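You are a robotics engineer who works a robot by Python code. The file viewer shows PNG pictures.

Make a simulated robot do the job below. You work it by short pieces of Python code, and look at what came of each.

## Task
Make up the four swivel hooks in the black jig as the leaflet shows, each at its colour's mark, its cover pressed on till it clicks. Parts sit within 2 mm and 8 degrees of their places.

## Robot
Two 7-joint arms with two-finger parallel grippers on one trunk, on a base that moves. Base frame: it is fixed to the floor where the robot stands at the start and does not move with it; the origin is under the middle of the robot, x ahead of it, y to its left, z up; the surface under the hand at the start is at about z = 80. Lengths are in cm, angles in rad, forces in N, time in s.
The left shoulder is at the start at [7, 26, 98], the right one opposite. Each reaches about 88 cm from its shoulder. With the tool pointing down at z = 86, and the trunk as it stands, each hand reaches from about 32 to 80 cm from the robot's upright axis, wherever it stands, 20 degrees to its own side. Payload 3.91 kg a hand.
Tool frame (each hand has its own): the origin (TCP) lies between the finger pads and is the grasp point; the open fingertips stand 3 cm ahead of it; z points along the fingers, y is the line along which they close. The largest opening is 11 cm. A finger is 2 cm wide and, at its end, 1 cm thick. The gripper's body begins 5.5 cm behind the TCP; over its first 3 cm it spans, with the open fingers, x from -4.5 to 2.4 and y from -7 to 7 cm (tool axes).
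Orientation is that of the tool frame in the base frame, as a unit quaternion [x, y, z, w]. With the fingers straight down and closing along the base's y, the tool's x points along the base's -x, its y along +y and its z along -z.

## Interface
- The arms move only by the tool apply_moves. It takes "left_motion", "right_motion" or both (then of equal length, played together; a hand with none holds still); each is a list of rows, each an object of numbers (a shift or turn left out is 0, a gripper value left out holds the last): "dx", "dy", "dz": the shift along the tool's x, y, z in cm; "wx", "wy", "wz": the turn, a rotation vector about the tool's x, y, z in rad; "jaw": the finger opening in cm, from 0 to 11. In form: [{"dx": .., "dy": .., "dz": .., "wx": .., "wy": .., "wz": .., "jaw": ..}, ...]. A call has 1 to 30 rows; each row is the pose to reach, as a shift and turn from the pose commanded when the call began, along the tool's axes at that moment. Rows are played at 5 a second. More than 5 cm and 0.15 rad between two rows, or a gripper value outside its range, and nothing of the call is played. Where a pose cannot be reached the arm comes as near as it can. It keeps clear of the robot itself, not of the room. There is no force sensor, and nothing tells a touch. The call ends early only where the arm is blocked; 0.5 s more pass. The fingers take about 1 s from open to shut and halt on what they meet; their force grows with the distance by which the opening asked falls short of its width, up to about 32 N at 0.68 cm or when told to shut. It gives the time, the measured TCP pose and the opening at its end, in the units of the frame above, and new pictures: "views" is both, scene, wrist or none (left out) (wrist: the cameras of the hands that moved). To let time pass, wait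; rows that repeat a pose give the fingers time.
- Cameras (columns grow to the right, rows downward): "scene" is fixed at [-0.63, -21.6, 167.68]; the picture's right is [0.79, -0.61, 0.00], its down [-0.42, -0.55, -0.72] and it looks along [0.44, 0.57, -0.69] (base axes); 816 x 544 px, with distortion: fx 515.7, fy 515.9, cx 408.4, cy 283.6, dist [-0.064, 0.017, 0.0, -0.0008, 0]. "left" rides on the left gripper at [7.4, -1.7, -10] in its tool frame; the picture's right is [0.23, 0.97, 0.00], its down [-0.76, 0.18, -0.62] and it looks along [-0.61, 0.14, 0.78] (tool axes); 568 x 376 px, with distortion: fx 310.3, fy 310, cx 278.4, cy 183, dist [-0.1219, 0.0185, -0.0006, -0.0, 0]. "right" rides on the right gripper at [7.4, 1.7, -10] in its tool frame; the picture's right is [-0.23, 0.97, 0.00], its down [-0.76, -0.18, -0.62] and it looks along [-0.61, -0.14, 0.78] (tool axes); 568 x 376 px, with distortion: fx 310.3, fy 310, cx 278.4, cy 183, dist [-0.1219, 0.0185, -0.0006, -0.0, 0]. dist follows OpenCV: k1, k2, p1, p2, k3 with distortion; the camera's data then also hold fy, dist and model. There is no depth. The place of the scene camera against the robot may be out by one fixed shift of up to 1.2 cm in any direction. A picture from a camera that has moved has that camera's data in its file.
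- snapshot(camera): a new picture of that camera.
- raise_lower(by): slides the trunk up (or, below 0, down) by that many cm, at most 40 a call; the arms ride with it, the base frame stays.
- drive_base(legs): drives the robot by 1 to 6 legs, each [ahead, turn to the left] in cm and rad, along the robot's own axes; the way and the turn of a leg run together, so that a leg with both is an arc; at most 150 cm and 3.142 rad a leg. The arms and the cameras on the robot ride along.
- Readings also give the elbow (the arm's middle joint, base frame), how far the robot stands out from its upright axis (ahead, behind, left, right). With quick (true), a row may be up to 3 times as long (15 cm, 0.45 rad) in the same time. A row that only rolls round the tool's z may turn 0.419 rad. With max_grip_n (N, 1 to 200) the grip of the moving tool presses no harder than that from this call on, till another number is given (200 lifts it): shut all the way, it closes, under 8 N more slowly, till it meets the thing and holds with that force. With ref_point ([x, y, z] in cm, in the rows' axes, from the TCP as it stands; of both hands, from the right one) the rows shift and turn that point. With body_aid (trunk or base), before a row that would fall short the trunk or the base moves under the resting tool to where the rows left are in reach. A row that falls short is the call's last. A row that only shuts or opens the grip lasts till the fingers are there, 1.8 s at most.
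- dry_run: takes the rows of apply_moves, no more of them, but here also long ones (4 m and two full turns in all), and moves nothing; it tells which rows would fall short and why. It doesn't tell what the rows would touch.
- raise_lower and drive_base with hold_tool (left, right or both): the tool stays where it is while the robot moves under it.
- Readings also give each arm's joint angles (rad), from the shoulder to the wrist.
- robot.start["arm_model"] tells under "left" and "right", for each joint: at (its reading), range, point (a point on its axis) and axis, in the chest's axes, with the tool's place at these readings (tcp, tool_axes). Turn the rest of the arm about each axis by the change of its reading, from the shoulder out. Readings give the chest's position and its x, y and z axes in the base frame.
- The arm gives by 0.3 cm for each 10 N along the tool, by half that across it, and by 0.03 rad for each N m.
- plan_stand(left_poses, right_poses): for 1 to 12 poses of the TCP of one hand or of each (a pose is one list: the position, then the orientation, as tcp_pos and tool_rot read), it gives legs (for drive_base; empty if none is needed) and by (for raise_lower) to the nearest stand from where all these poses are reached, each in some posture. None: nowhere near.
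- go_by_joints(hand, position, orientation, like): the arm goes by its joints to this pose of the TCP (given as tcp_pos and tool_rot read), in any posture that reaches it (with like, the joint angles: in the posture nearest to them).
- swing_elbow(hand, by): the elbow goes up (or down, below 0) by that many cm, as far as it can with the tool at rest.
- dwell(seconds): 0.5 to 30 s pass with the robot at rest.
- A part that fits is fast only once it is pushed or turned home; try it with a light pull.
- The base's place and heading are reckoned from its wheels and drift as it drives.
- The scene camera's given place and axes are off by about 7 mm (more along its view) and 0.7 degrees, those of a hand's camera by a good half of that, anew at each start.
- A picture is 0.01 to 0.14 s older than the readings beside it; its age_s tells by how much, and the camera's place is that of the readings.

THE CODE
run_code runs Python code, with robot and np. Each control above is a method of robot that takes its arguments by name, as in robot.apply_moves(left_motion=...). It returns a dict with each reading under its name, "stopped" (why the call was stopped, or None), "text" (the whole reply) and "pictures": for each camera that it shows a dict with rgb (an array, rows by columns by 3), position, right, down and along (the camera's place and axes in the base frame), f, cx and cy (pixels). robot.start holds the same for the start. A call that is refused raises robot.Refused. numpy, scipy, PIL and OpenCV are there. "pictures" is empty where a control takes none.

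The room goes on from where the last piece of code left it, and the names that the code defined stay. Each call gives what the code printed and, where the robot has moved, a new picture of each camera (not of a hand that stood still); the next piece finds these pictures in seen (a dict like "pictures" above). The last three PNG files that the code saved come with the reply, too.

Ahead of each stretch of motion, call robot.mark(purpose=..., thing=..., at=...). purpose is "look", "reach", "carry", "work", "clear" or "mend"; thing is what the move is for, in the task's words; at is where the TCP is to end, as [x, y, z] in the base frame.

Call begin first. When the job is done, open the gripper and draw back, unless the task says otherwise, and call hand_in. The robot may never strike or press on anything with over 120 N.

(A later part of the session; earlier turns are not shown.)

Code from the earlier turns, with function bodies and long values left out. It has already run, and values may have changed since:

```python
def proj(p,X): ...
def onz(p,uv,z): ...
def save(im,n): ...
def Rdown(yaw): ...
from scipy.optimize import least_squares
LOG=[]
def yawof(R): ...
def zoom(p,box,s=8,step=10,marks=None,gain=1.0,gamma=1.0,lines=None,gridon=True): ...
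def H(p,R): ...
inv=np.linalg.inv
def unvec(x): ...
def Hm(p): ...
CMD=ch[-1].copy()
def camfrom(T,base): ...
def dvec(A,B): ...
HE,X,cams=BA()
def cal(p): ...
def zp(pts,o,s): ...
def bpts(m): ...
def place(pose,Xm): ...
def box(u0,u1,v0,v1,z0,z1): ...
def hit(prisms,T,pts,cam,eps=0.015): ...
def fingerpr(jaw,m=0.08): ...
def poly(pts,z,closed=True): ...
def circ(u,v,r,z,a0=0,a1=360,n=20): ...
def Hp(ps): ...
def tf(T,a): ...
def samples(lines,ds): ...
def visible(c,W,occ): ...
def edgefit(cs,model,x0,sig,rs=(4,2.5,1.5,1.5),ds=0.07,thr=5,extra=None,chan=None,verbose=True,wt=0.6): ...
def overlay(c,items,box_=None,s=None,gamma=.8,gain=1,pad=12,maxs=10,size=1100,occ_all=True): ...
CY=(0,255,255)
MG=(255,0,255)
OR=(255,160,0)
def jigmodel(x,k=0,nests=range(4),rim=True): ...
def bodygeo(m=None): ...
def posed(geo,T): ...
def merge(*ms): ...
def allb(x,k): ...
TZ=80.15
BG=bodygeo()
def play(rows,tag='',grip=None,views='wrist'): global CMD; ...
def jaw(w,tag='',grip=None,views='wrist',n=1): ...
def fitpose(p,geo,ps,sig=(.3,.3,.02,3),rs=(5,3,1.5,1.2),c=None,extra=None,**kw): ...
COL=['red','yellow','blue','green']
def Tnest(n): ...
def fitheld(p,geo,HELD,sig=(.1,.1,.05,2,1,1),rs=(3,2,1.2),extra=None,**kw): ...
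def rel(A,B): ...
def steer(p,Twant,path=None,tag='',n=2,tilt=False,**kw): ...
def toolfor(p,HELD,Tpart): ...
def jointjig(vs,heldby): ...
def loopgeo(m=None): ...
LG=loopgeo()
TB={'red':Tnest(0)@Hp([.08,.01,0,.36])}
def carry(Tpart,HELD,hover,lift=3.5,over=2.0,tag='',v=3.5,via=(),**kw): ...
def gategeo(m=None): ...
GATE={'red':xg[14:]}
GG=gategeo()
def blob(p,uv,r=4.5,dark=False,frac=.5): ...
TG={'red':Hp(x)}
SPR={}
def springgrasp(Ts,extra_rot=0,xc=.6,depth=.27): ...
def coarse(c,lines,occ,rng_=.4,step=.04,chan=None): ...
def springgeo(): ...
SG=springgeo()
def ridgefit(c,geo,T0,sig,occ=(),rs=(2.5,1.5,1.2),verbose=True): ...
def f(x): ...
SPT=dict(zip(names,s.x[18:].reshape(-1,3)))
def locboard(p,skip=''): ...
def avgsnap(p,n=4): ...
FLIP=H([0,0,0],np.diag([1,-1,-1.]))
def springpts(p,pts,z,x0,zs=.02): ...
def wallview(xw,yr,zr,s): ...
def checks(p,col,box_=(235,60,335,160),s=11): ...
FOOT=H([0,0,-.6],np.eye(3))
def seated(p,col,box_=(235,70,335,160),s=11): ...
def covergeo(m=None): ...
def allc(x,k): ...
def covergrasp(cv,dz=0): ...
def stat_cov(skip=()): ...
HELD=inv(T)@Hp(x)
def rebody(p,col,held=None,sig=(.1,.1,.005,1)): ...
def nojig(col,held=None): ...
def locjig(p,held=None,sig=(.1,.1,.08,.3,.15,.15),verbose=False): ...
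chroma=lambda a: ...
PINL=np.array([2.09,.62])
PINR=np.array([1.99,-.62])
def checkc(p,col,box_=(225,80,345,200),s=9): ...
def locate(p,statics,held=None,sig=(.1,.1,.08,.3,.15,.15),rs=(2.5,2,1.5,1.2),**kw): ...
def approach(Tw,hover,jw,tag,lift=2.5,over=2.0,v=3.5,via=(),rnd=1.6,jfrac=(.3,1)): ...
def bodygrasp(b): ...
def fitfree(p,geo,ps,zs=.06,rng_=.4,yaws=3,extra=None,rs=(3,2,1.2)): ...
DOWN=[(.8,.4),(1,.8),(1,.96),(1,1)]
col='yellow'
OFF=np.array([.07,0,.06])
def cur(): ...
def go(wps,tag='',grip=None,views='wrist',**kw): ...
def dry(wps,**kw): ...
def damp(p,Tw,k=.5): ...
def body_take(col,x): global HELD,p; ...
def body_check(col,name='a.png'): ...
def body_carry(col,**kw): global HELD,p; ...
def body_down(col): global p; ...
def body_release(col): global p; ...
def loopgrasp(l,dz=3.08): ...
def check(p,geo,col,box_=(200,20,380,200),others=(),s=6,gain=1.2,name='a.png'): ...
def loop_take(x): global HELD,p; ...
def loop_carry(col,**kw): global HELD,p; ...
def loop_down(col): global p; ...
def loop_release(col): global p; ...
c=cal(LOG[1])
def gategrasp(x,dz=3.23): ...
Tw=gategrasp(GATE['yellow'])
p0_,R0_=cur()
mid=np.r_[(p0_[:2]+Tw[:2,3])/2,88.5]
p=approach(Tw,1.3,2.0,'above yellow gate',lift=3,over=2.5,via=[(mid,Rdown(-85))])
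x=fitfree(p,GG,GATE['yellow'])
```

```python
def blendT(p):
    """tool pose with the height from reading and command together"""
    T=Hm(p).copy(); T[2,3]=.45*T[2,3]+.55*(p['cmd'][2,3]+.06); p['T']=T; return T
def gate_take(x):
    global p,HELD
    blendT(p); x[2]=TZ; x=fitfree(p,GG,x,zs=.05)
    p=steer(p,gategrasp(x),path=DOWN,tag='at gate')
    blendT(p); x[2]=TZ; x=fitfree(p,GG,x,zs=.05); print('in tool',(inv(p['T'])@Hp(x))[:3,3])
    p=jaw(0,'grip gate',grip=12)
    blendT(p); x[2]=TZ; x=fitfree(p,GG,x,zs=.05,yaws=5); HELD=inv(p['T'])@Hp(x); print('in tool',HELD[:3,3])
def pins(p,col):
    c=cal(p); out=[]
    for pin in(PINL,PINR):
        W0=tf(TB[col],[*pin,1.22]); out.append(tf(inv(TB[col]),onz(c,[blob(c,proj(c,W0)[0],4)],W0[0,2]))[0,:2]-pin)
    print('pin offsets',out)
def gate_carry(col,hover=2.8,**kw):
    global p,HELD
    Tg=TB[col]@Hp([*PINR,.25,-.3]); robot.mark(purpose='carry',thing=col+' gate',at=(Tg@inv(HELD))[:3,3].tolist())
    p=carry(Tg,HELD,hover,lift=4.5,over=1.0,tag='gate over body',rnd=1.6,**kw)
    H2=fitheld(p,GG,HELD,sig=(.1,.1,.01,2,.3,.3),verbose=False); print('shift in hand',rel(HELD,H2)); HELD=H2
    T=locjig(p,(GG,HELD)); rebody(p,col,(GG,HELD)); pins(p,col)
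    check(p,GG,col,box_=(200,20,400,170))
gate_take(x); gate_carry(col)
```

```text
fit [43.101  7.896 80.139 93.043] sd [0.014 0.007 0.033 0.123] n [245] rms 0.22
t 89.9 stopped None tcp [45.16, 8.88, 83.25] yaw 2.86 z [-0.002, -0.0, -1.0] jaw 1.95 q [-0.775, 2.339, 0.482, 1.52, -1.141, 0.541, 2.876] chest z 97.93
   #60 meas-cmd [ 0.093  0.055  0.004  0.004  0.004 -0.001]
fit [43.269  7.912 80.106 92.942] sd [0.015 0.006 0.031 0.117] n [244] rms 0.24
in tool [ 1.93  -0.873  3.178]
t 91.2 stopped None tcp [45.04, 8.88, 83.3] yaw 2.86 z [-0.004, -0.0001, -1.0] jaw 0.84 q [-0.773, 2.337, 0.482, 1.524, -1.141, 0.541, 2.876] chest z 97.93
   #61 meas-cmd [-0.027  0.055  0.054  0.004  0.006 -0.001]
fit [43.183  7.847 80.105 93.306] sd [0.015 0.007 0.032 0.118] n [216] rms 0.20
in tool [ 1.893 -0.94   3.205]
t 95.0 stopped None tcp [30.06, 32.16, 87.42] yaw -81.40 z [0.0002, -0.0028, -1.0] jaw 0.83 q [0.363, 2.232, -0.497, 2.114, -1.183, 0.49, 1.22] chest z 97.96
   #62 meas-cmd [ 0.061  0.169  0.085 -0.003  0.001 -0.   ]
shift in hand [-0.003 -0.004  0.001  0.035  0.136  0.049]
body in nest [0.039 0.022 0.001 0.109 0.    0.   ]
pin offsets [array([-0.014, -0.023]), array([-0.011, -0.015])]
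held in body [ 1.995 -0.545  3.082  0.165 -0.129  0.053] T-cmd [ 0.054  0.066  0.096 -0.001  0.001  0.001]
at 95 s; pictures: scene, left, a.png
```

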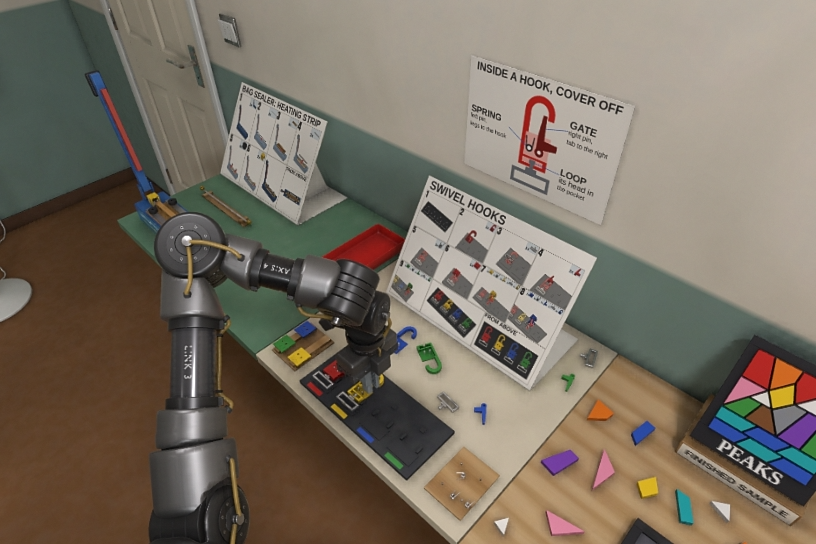

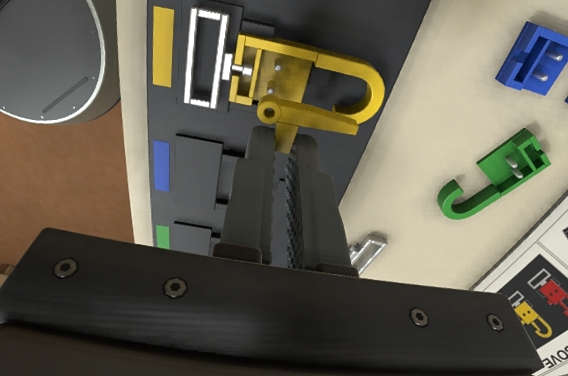

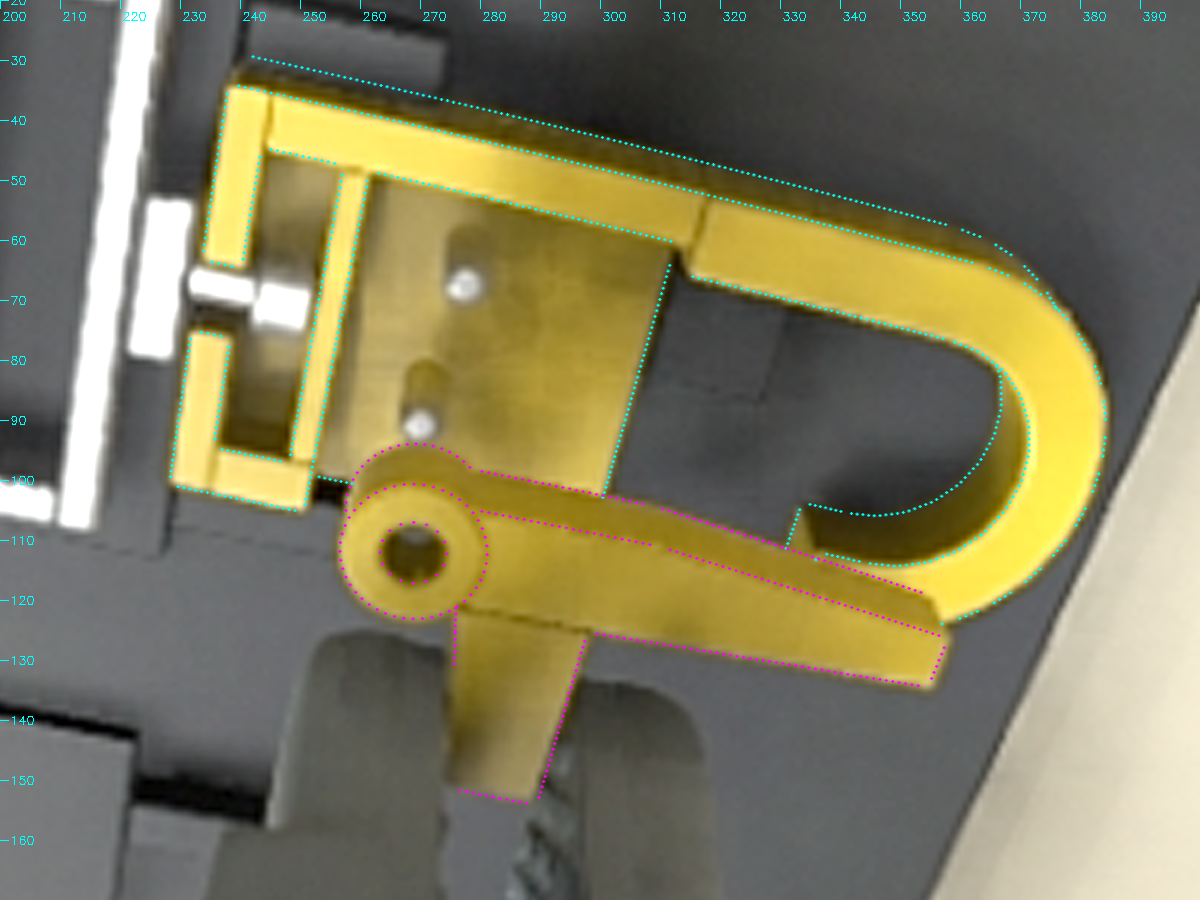

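```python
PG=[1.98,-.625]
def gate_low(col):
    global p
    p=steer(p,damp(p,toolfor(p,HELD,TB[col]@Hp([*PG,1.42,-.3]))),path=[(.7,.4),(1,.8),(1,.96),(1,1)],tag='gate low')
    return check(p,GG,col,box_=(200,40,400,170))
r=gate_low(col)
```

```text
t 96.2 stopped None tcp [30.07, 32.05, 85.75] yaw -81.72 z [-0.0026, -0.003, -1.0] jaw 0.83 q [0.365, 2.199, -0.524, 2.131, -1.171, 0.443, 1.227] chest z 97.97
   #63 meas-cmd [ 0.093  0.116  0.077 -0.003  0.004  0.002]
held in body [ 1.985 -0.609  1.334 -0.367 -0.07   0.191] T-cmd [ 0.068  0.045  0.006  0.     0.004 -0.001]
at 96 s; pictures: scene, left, a.png
```

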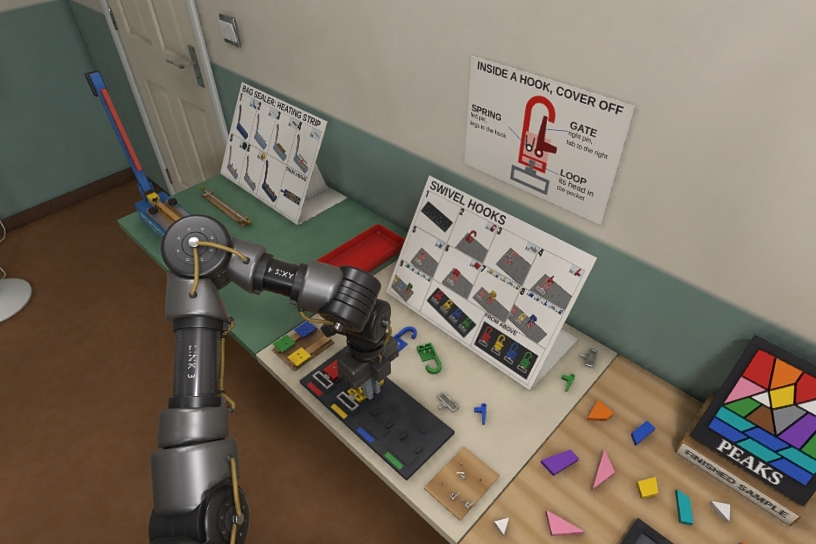

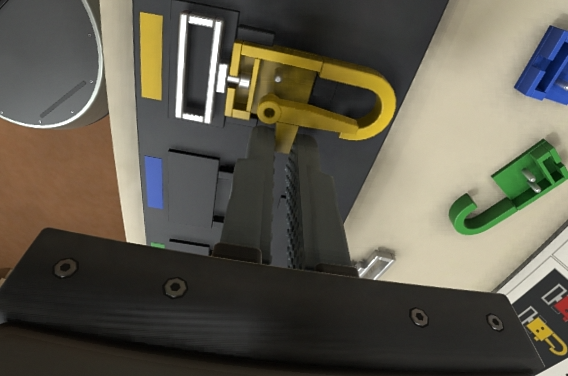

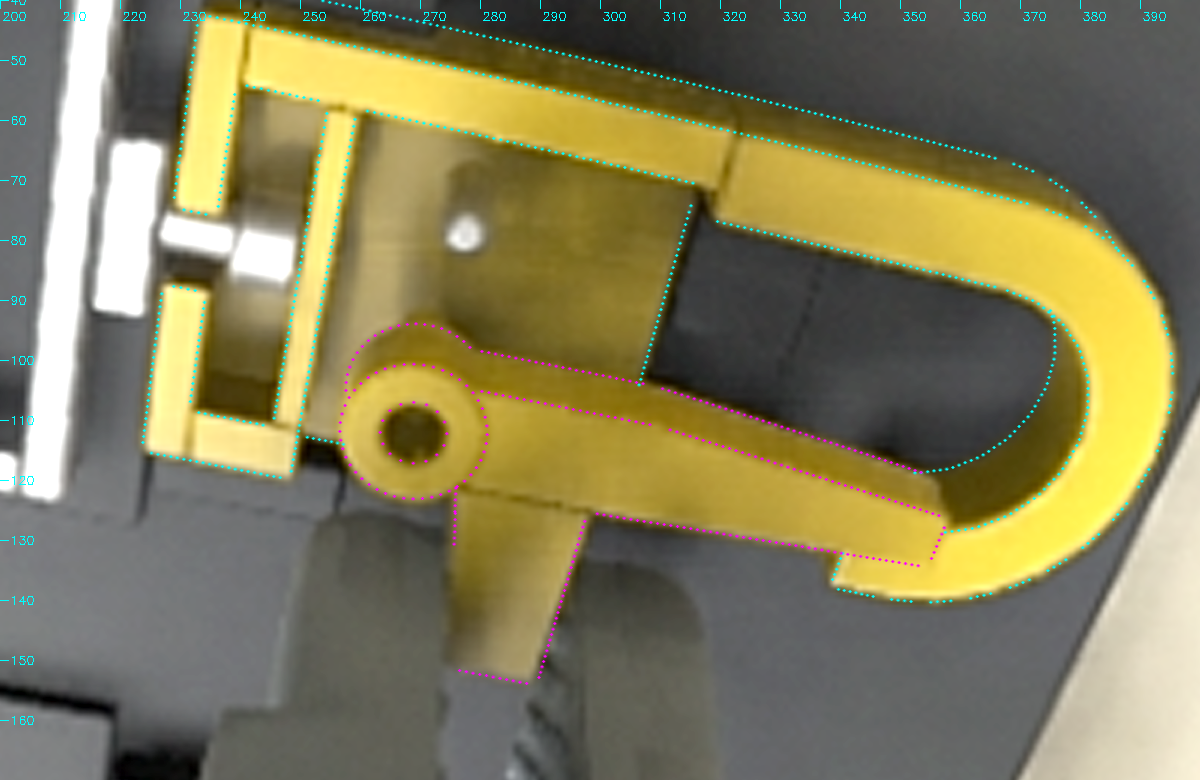

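```python
def gate_down(col):
    global p
    p=steer(p,damp(p,toolfor(p,HELD,TB[col]@Hp([*PG,.30,-.4])),.3),path=[(1,.12),(1,.3),(1,.55),(1,.8),(1,1)],tag='gate down')
    print('shift in hand',rel(HELD,fitheld(p,GG,HELD,sig=(.1,.1,.05,2,2,2),verbose=False)))
    return check(p,GG,col,box_=(200,40,400,170))
r=gate_down(col)
```

```text
t 97.5 stopped None tcp [29.96, 32.06, 84.6] yaw -81.72 z [-0.0026, -0.003, -1.0] jaw 0.83 q [0.368, 2.18, -0.543, 2.138, -1.164, 0.415, 1.234] chest z 97.97
   #64 meas-cmd [-0.017  0.129 -0.039 -0.003  0.004  0.003]
shift in hand [-0.001  0.016  0.017 -0.316  0.713  0.556]
held in body [ 1.946 -0.584  0.276 -0.294 -0.01  -0.115] T-cmd [ 0.011  0.063 -0.015  0.002 -0.001  0.001]
at 98 s; pictures: scene, left, a.png
```

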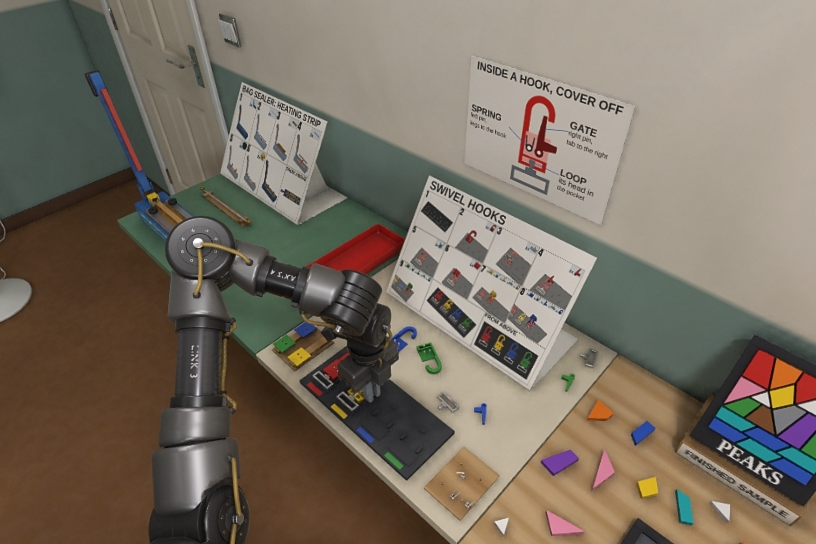

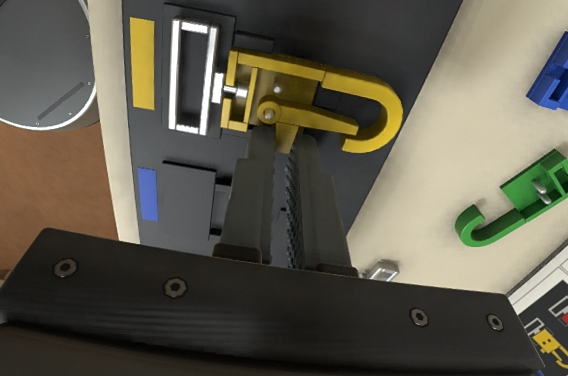

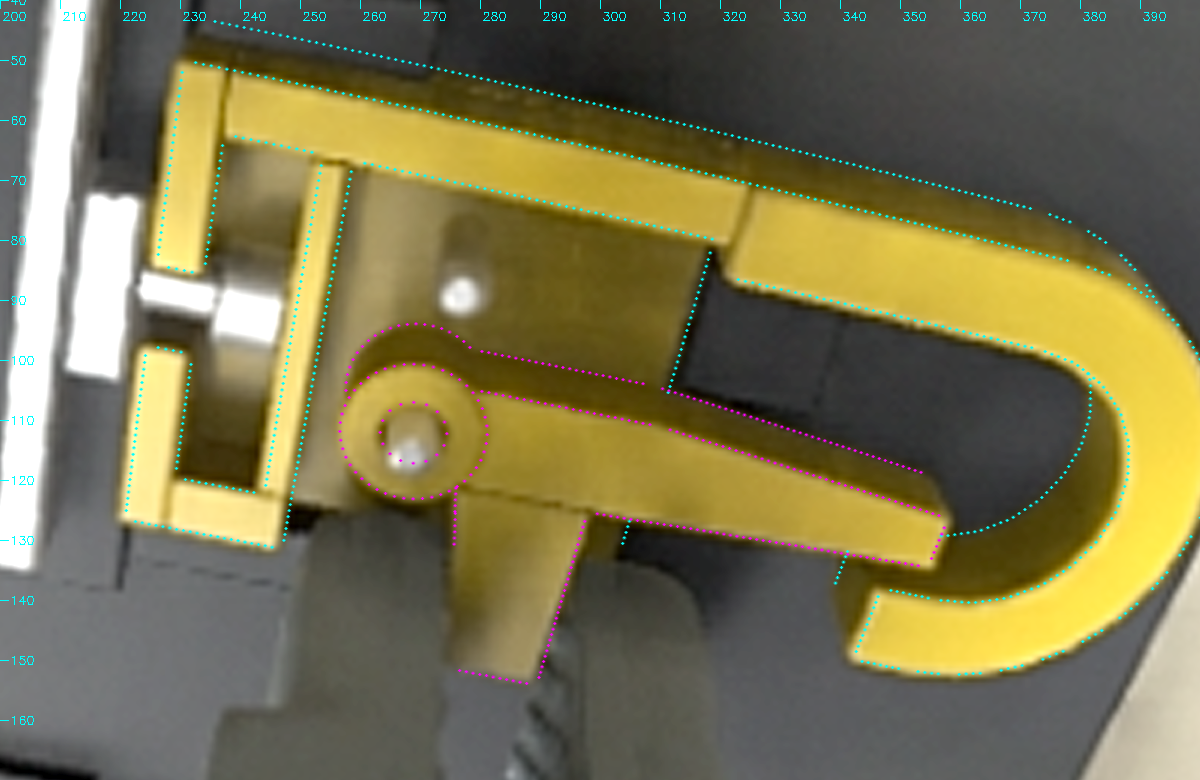

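```python
def gate_release(col):
    global p
    robot.mark(purpose='clear',thing=col+' gate',at=(cur()[0]+[0,0,3]).tolist())
    p=jaw(1.25,'gate released'); T=locjig(p,(GG,HELD)); TG[col]=TB[col]@Hp([*PG,.25,-.4]); rebody(p,col)
    x=fitpose(p,GG,rel(np.eye(4),TG[col])[:4],sig=(.1,.1,.05,3),rs=(3,2,1.2),extra=[(BG[1],TB[col])],verbose=False); TG[col]=Hp(x); print('gate in body',rel(TB[col],Hp(x)))
gate_release(col); del SPR['1']
Tw=springgrasp(Hp(SPR['4']),extra_rot=-16,xc=.55); robot.mark(purpose='reach',thing='spring',at=Tw[:3,3].tolist())
p=approach(Tw,.8,1.5,'above spring',lift=3.2,over=2.6,rnd=1.2)
def locboard(p,skip='',usejig=True):
    T=Hm(p).copy(); T[:3,3]=.4*T[:3,3]+.6*(p['cmd'][:3,3]+OFF); p['T']=T; c=cal(p); P3=[];U=[]
    for k in '1234':
        if k in SPR and k not in skip and visible(c,SPR[k][None,:3],[])[0]:
            Ts=ridgefit(c,SG,Hp(SPR[k]),[.15,.15,.002,1],verbose=False); P3.append(SPR[k][:3]); U.append(proj(c,Ts[:3,3])[0])
    sh=np.median(np.array(U)-proj(c,np.array(P3)),0) if P3 else np.zeros(2)
    for k in '1234':
        W=SPT['p'+k]
        if visible(c,W[None]+np.array([[0,0,0],[.2,0,0],[-.2,0,0],[0,.2,0],[0,-.2,0]]),[]).all() and 8<proj(c,W)[0,1]: P3.append(W); U.append(blob(p,proj(c,W)[0]+sh,5))
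    P3=np.array(P3);U=np.array(U)
    s=least_squares(lambda x:np.r_[((proj(camfrom(T@unvec(x)@HE,p),P3)-U)/.4).ravel(),x/np.r_[[.1,.1,.06],[.002]*3]],np.zeros(6),loss='soft_l1')
    p['T']=T@unvec(s.x); print('board fix',s.x[:3],len(P3),'rms %.2f'%(.4*np.sqrt(np.mean(s.fun**2))),'T-cmd',dvec(p['T'],CMD)); return p['T']
def spring_see(k,skip=''):
    T=locboard(p,skip); c=cal(p); Ts=ridgefit(c,SG,Hp(SPR[k]),[.08,.08,.002,2]); print('in tool',rel(FLIP,inv(T)@Ts))
    save(overlay(c,[(*posed(SG,Ts),MG)]+[(*posed(SG,Hp(SPR[j])),OR) for j in SPR if j!=k]+[([circ(*SPT['p'+j][:2],.15,SPT['p'+j][2]) for j in '1234'],[],CY)],pad=20,gain=1.1,size=1300),'a.png'); return Ts
Ts=spring_see('4')
```

```text
t 98.5 stopped None tcp [29.95, 32.01, 84.6] yaw -81.72 z [-0.0026, -0.003, -1.0] jaw 1.24 q [0.367, 2.18, -0.541, 2.138, -1.164, 0.415, 1.234] chest z 97.97
   #65 meas-cmd [-0.027  0.079 -0.039 -0.003  0.004  0.003]
body in nest [-0.004  0.009  0.007  0.101  0.     0.   ]
gate in body [ 1.947 -0.618  0.243 -0.296  0.     0.   ]
t 101.1 stopped None tcp [33.8, 8.11, 84.82] yaw -53.13 z [0.0036, -0.0018, -1.0] jaw 1.55 q [-0.503, 2.358, 0.351, 2.026, -0.988, 0.463, 2.293] chest z 97.94
   #66 meas-cmd [ 0.027 -0.033  0.006  0.002 -0.002  0.001]
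board fix [-0.035  0.005  0.042] 7 rms 0.15 T-cmd [ 0.077 -0.038 -0.003  0.002 -0.002  0.001]
ridge [ 0.01  -0.013 -0.     2.319] n 82 rms 0.28
in tool [ 0.612 -0.021 -3.454 24.532  0.015 -0.232]
at 101 s; pictures: scene, left, a.png
```

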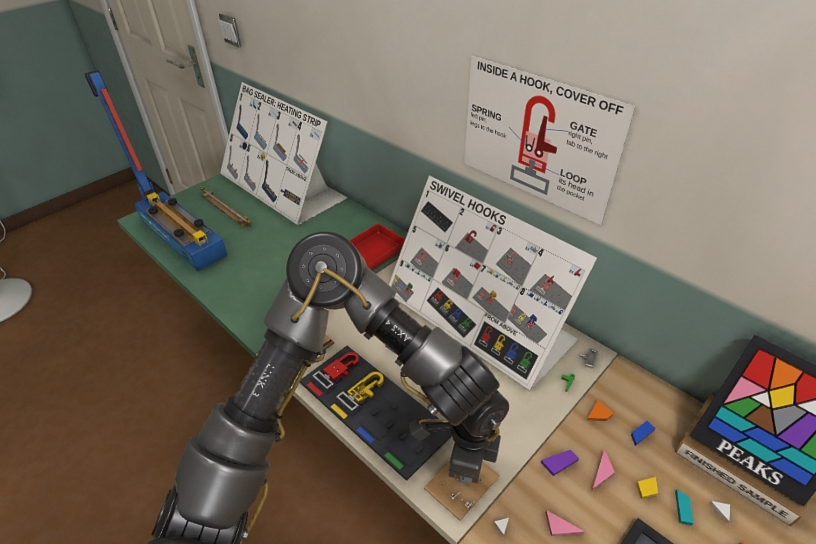

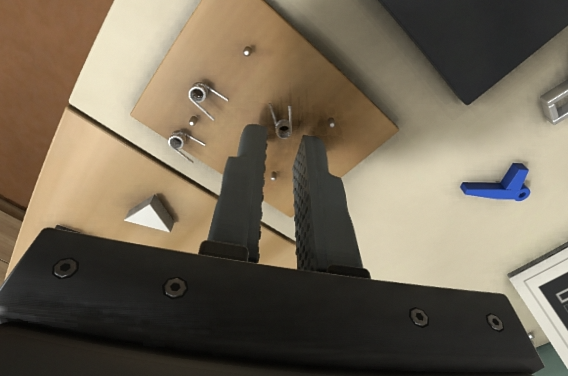

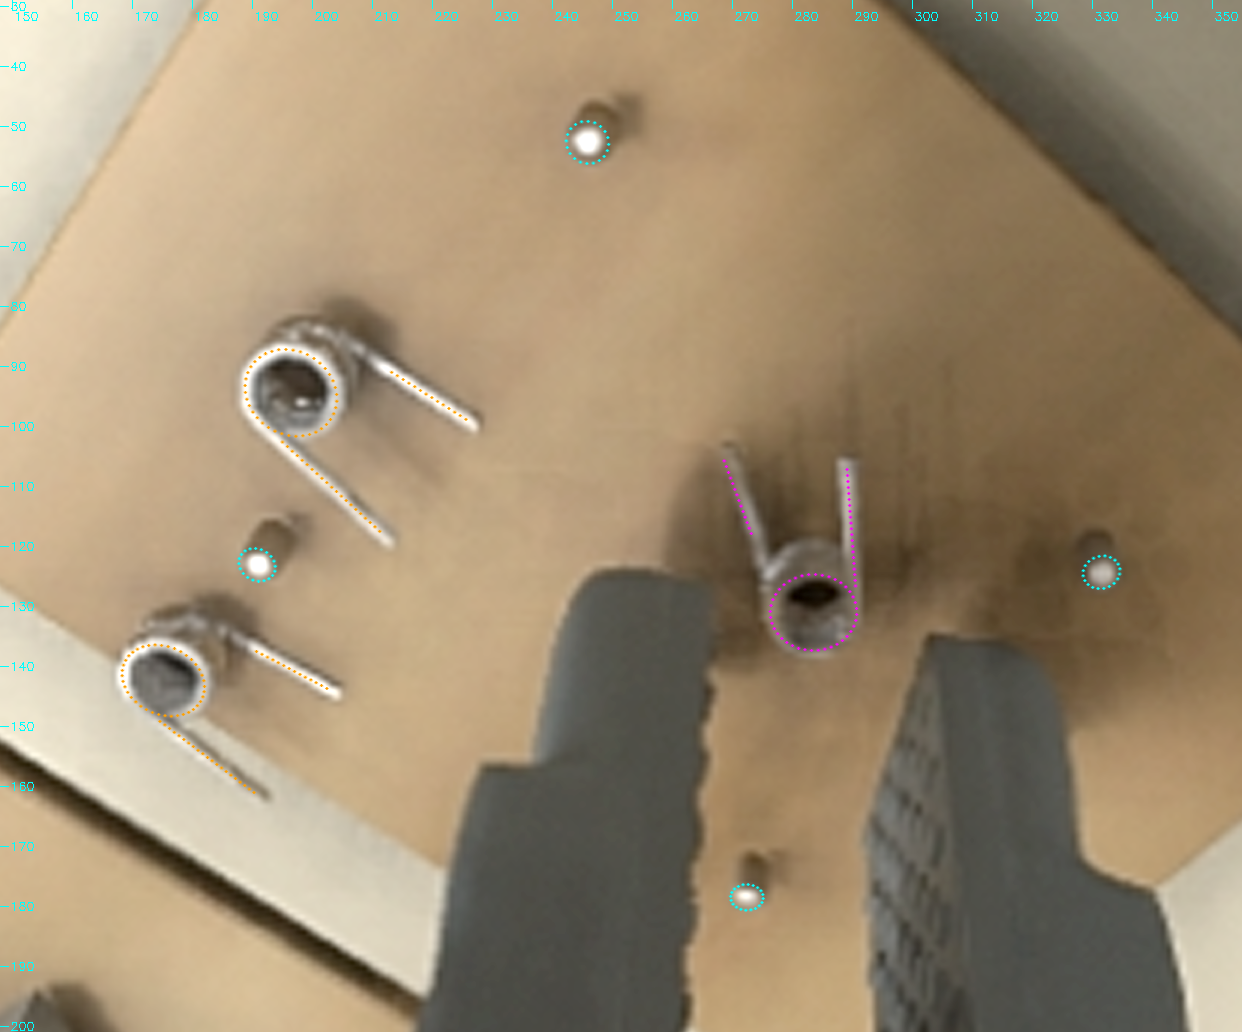

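```python
p=steer(p,damp(p,springgrasp(Ts,extra_rot=-16,xc=.55,depth=.31),.3),path=[(1,.3),(1,.7),(1,.95),(1,1)],tag='at spring')
Ts=spring_see('4')
pre=p
p=jaw(0,'grip spring',grip=7); avgsnap(p,3)
T=locboard(p,'4'); c=cal(p); Ts2=ridgefit(c,SG,Ts,[.08,.08,.002,3]); print('in tool',rel(FLIP,inv(T)@Ts2))
save(np.hstack([zoom(pre,(255,100,305,155),14,gain=1.3),zoom(p,(255,100,305,155),14,gain=1.3)]),'b.png')
```

```text
t 102.2 stopped None tcp [33.87, 8.23, 84.04] yaw -51.18 z [0.0027, 0.0009, -1.0] jaw 1.55 q [-0.52, 2.349, 0.349, 2.03, -0.983, 0.445, 2.33] chest z 97.94
   #67 meas-cmd [ 0.087  0.032  0.003  0.005 -0.001 -0.001]
board fix [-0.07   0.038  0.03 ] 7 rms 0.17 T-cmd [ 0.151 -0.017  0.007  0.005 -0.     0.001]
ridge [-0.001 -0.007 -0.     2.277] n 80 rms 0.24
in tool [ 0.581  0.071 -2.69  22.462  0.103 -0.106]
t 104.0 stopped None tcp [33.87, 8.26, 84.02] yaw -51.08 z [0.0009, -0.0027, -1.0] jaw 0.73 q [-0.52, 2.349, 0.349, 2.028, -0.983, 0.447, 2.328] chest z 97.94
   #68 meas-cmd [ 0.087  0.062 -0.017  0.001  0.001  0.001]
board fix [-0.046  0.051  0.047] 5 rms 0.15 T-cmd [ 0.146  0.021 -0.017  0.001  0.001  0.002]
ridge [-0.007 -0.029 -0.     0.621] n 64 rms 0.22
in tool [ 0.557  0.052 -2.665 23.035 -0.112 -0.117]
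at 104 s; pictures: scene, left, a.png, b.png
```

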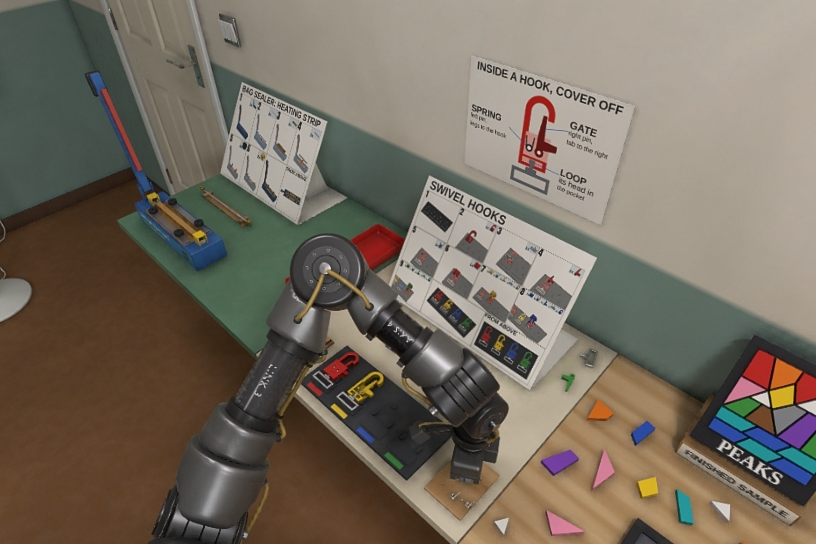

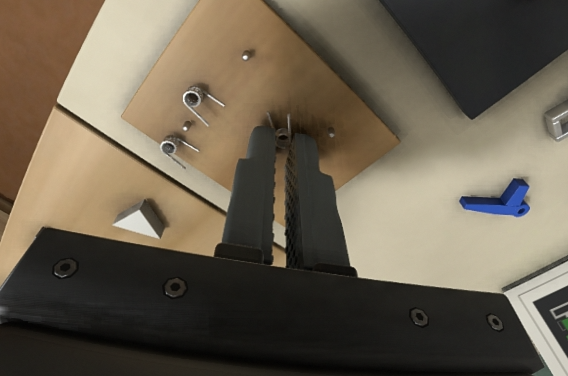

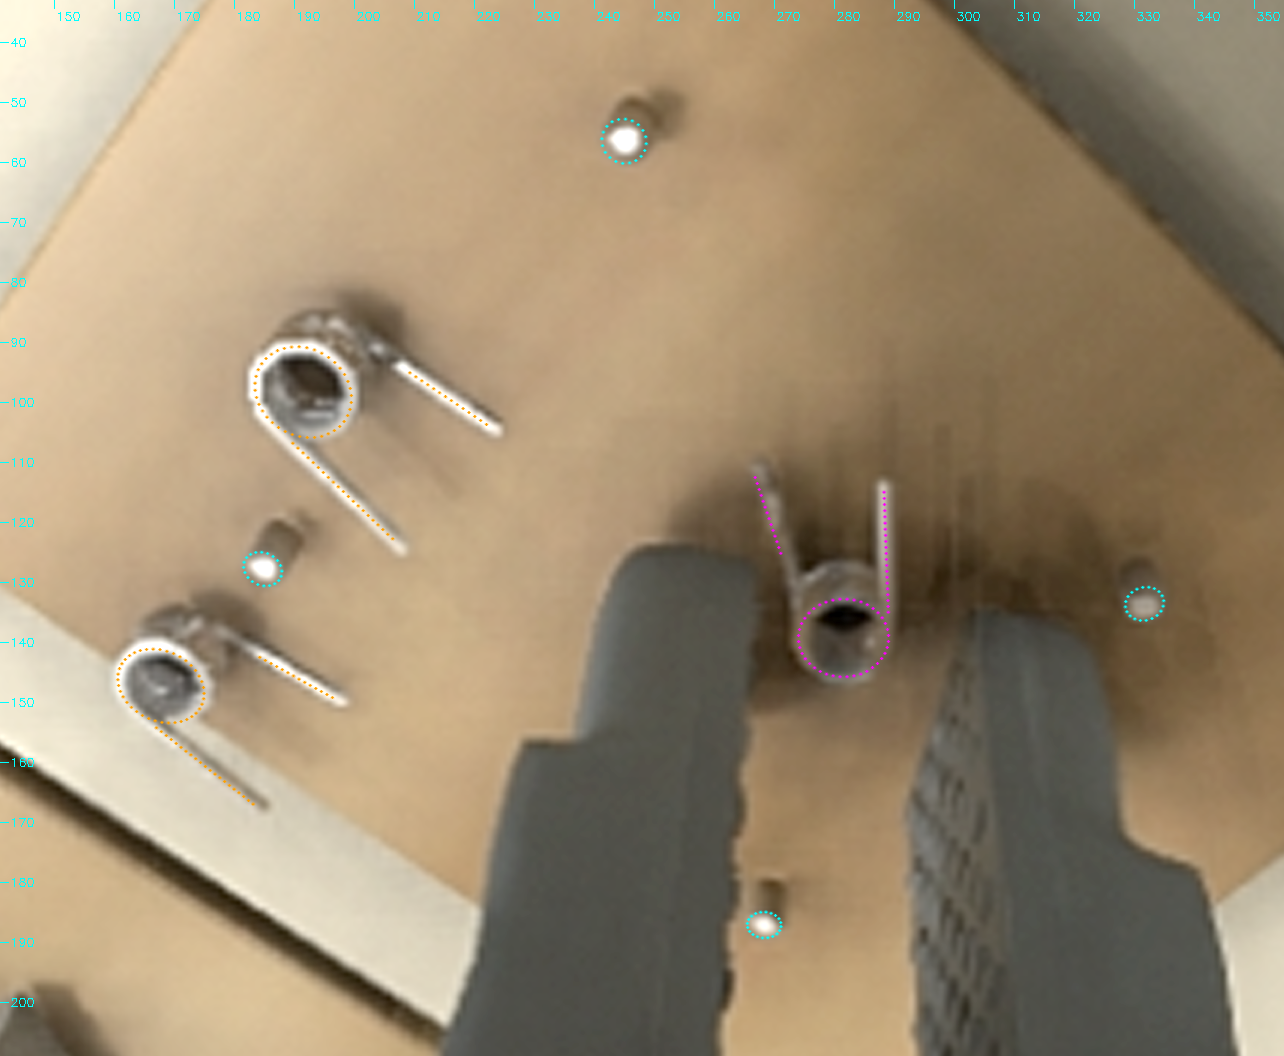

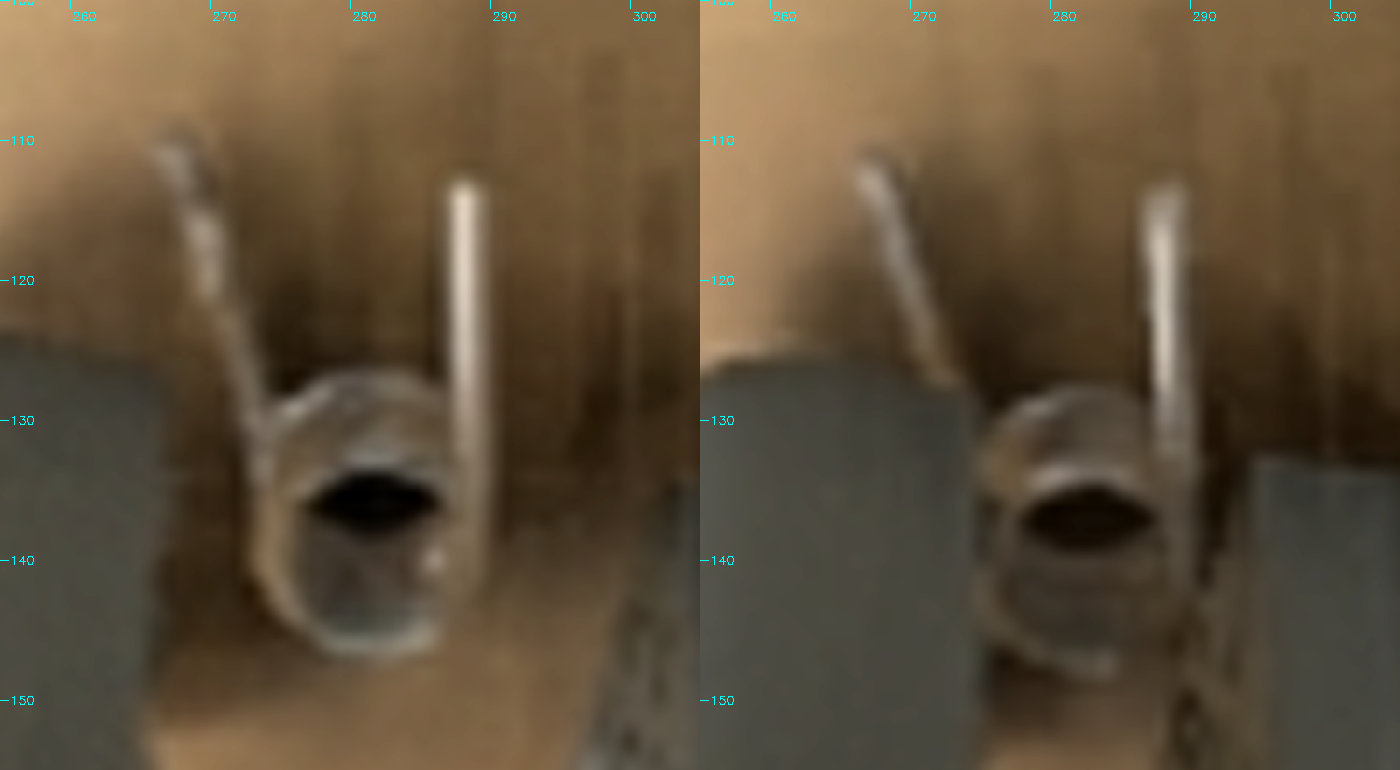

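```python
springpts(p,dict(rt=(288,113.5),lt=(267,111),tb=148.2,tf=134.6,bb=139.2,bf=127.4,cx=282.6),2.67,(.55,0,23))
HELD=FLIP@Hp([.545,.025,-2.67,23.3,0,0]); del SPR['4']
def checks(p,col,box_=(235,70,335,160),s=11):
    T=locjig(p); rebody(p,col,sig=(.03,.03,.003,.3)); c=cal(p); r=rel(TB[col],T@HELD@FOOT); print('spring foot in body',r,'T-cmd',dvec(T,CMD))
    pin=[tf(TB[col],circ(*q,.19,1.22)) for q in(PINL,PINR)]
    save(overlay(c,[(pin,[],CY),(*posed(SG,T@HELD),MG),(*posed(GG,TG[col]),OR)],box_=box_,s=s,gain=1.2),'a.png'); return r
def spring_carry(col,**kw):
    global p
    Tsp=TB[col]@Hp([*PINL,1.9,0]); robot.mark(purpose='carry',thing='spring',at=(Tsp@inv(HELD))[:3,3].tolist())
    p=carry(Tsp,HELD,1.1,lift=3.6,over=1.2,tag='spring over body',v=3,rnd=1.2,**kw); avgsnap(p,2); return checks(p,col)
p0_,R0_=cur()
r=spring_carry(col,via=[(np.r_[(p0_[:2]+[28,35])/2,88],Rdown(-122))])
```

```text
spring in tool: x 0.546 y -0.025 z 2.670 yaw 23.5 roll -1.7 pitch 0.1 res [ 0.4 -0.  -0.3  0.4 -0.5  0.1  0.6 -0.5 -0.1]
t 108.7 stopped None tcp [28.17, 35.16, 86.74] yaw 166.11 z [-0.002, 0.0002, -1.0] jaw 0.73 q [0.464, 2.272, -0.651, 2.145, -1.154, 0.473, -0.812] chest z 97.99
   #69 meas-cmd [ 0.064  0.122 -0.02   0.004  0.004  0.004]
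body in nest [ 0.034  0.037  0.009 -0.115  0.     0.   ]
spring foot in body [ 2.068  0.61   2.458  0.401  0.222 -0.033] T-cmd [ 0.086 -0.001  0.12   0.008  0.002 -0.001]
at 109 s; pictures: scene, left, a.png
```

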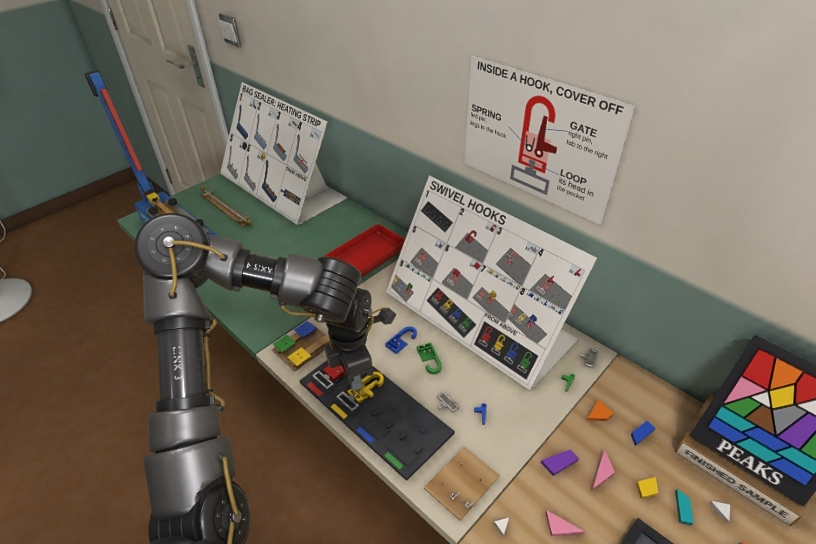

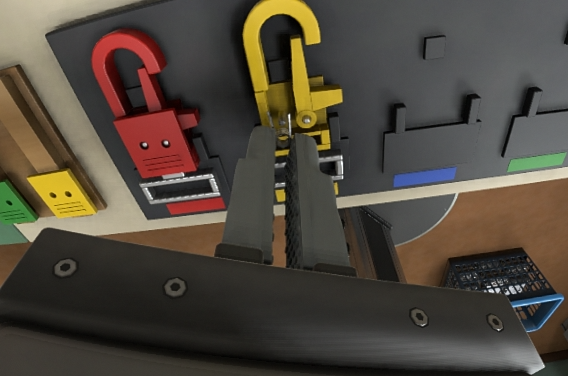

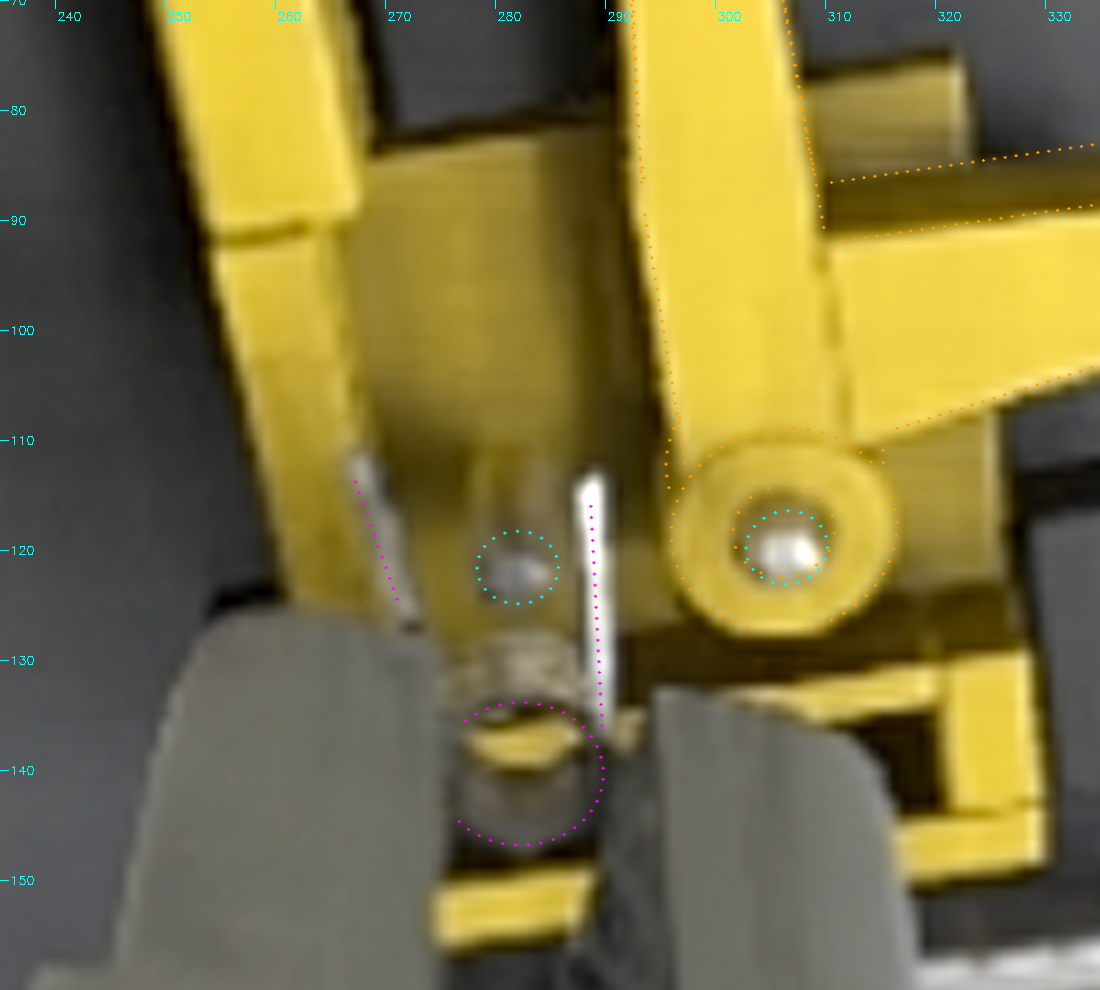

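```python
def spring_low(col):
    global p
    p=steer(p,damp(p,toolfor(p,HELD@FOOT,TB[col]@Hp([*PINL,1.45,-1]))),path=[(.8,.35),(1,.75),(1,.95),(1,1)],tag='spring low'); avgsnap(p,2); return checks(p,col)
def spring_on(col,z=.97):
    global p
    p=steer(p,damp(p,toolfor(p,HELD@FOOT,TB[col]@Hp([*PINL,z,-1])),.3),path=[(1,.1),(1,.35),(1,.7),(1,1)],tag='spring on'); avgsnap(p,2); return checks(p,col)
r=spring_low(col)
if np.linalg.norm(r[:2]-PINL)<.13: r=spring_on(col)
```

```text
t 110.4 stopped None tcp [28.19, 35.16, 85.85] yaw 164.49 z [0.0017, -0.0023, -1.0] jaw 0.73 q [0.473, 2.257, -0.672, 2.152, -1.143, 0.445, -0.833] chest z 97.99
   #70 meas-cmd [ 0.051  0.104  0.098  0.002  0.    -0.   ]
body in nest [ 0.037  0.037  0.01  -0.105  0.     0.   ]
spring foot in body [ 2.073  0.58   1.502 -1.19   0.035 -0.238] T-cmd [ 0.055 -0.024  0.171  0.005 -0.002 -0.004]
t 111.5 stopped None tcp [28.09, 35.15, 85.33] yaw 164.49 z [0.0037, -0.0025, -1.0] jaw 0.73 q [0.476, 2.248, -0.684, 2.155, -1.138, 0.431, -0.829] chest z 97.99
   #71 meas-cmd [-0.054  0.064  0.11   0.001 -0.002 -0.003]
body in nest [ 0.024  0.053  0.012 -0.103  0.     0.   ]
spring foot in body [ 2.084  0.646  0.996 -1.05   0.035 -0.258] T-cmd [ 0.034  0.026  0.199  0.005 -0.002 -0.005]
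at 111 s; pictures: scene, left, a.png
```

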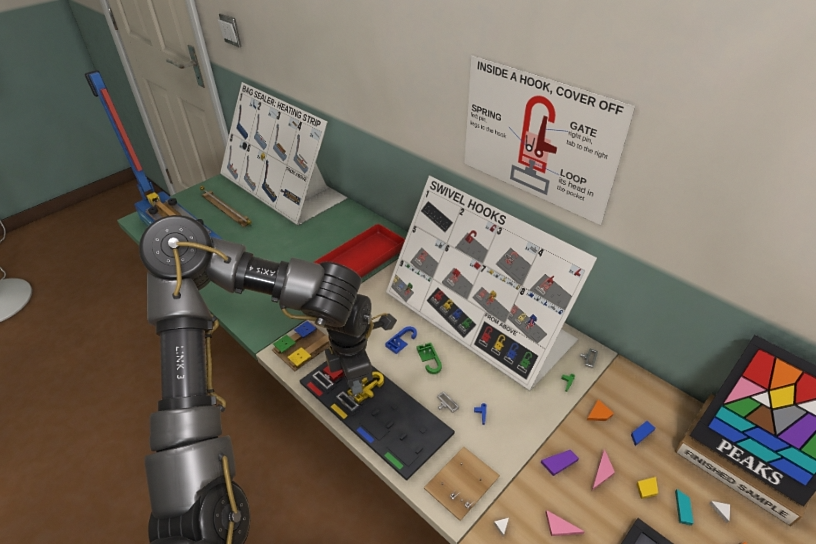

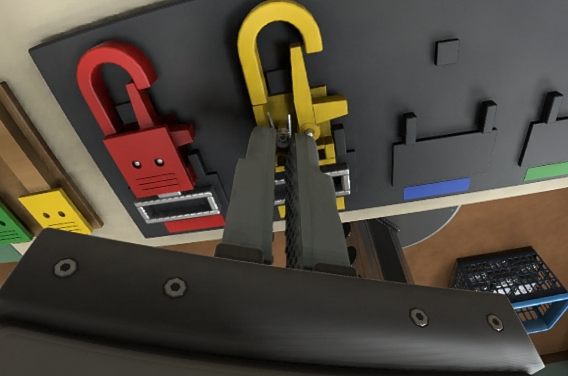

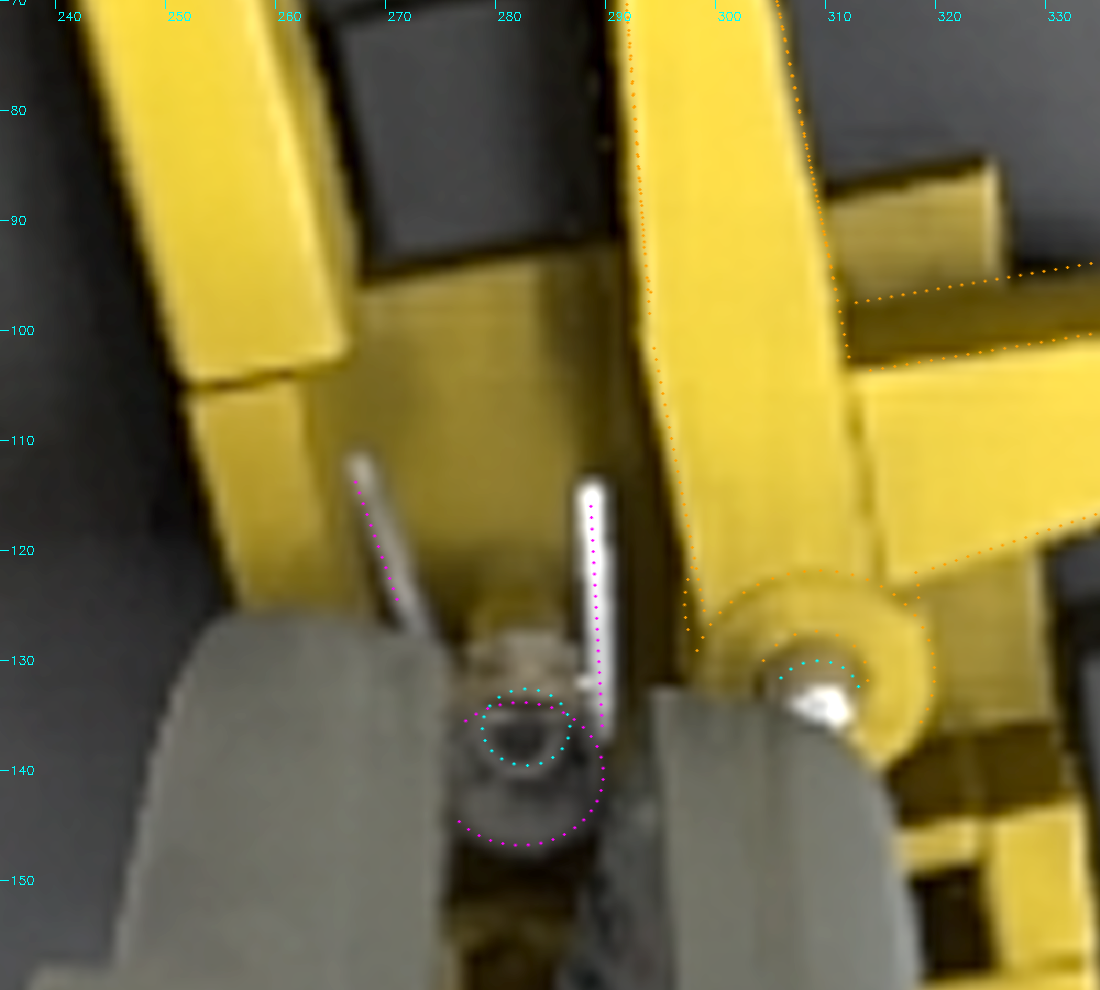

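```python
def seated(p,col,box_=(235,70,335,160),s=11):
    T=locjig(p); rebody(p,col); c=cal(p)
    Ts=ridgefit(c,SG,TB[col]@Hp([*PINL,.85,0]),[.05,.05,.02,4],occ=[(BG[1],TB[col])]); print('spring top in body',rel(TB[col],Ts))
    save(overlay(c,[(*posed(SG,Ts),MG),(*posed(GG,TG[col]),OR),(*posed(BG,TB[col]),CY)],box_=box_,s=s,gain=1.2),'a.png')
def spring_release(col):
    global p
    robot.mark(purpose='clear',thing='spring',at=(cur()[0]+[0,0,3]).tolist())
    p=jaw(1.3,'spring released'); avgsnap(p,2); seated(p,col)
spring_release(col)
```

```text
t 112.5 stopped None tcp [28.13, 35.04, 85.37] yaw 164.60 z [0.0051, -0.0067, -1.0] jaw 1.42 q [0.482, 2.248, -0.686, 2.161, -1.136, 0.428, -0.827] chest z 97.99
   #72 meas-cmd [-0.014 -0.046  0.15  -0.003 -0.003 -0.001]
body in nest [0.071 0.048 0.015 0.203 0.    0.   ]
ridge [-0.019  0.045  0.002 -0.582] n 73 rms 0.19
spring top in body [ 2.071  0.665  0.852 -0.582  0.     0.   ]
at 113 s; pictures: scene, left, a.png
```

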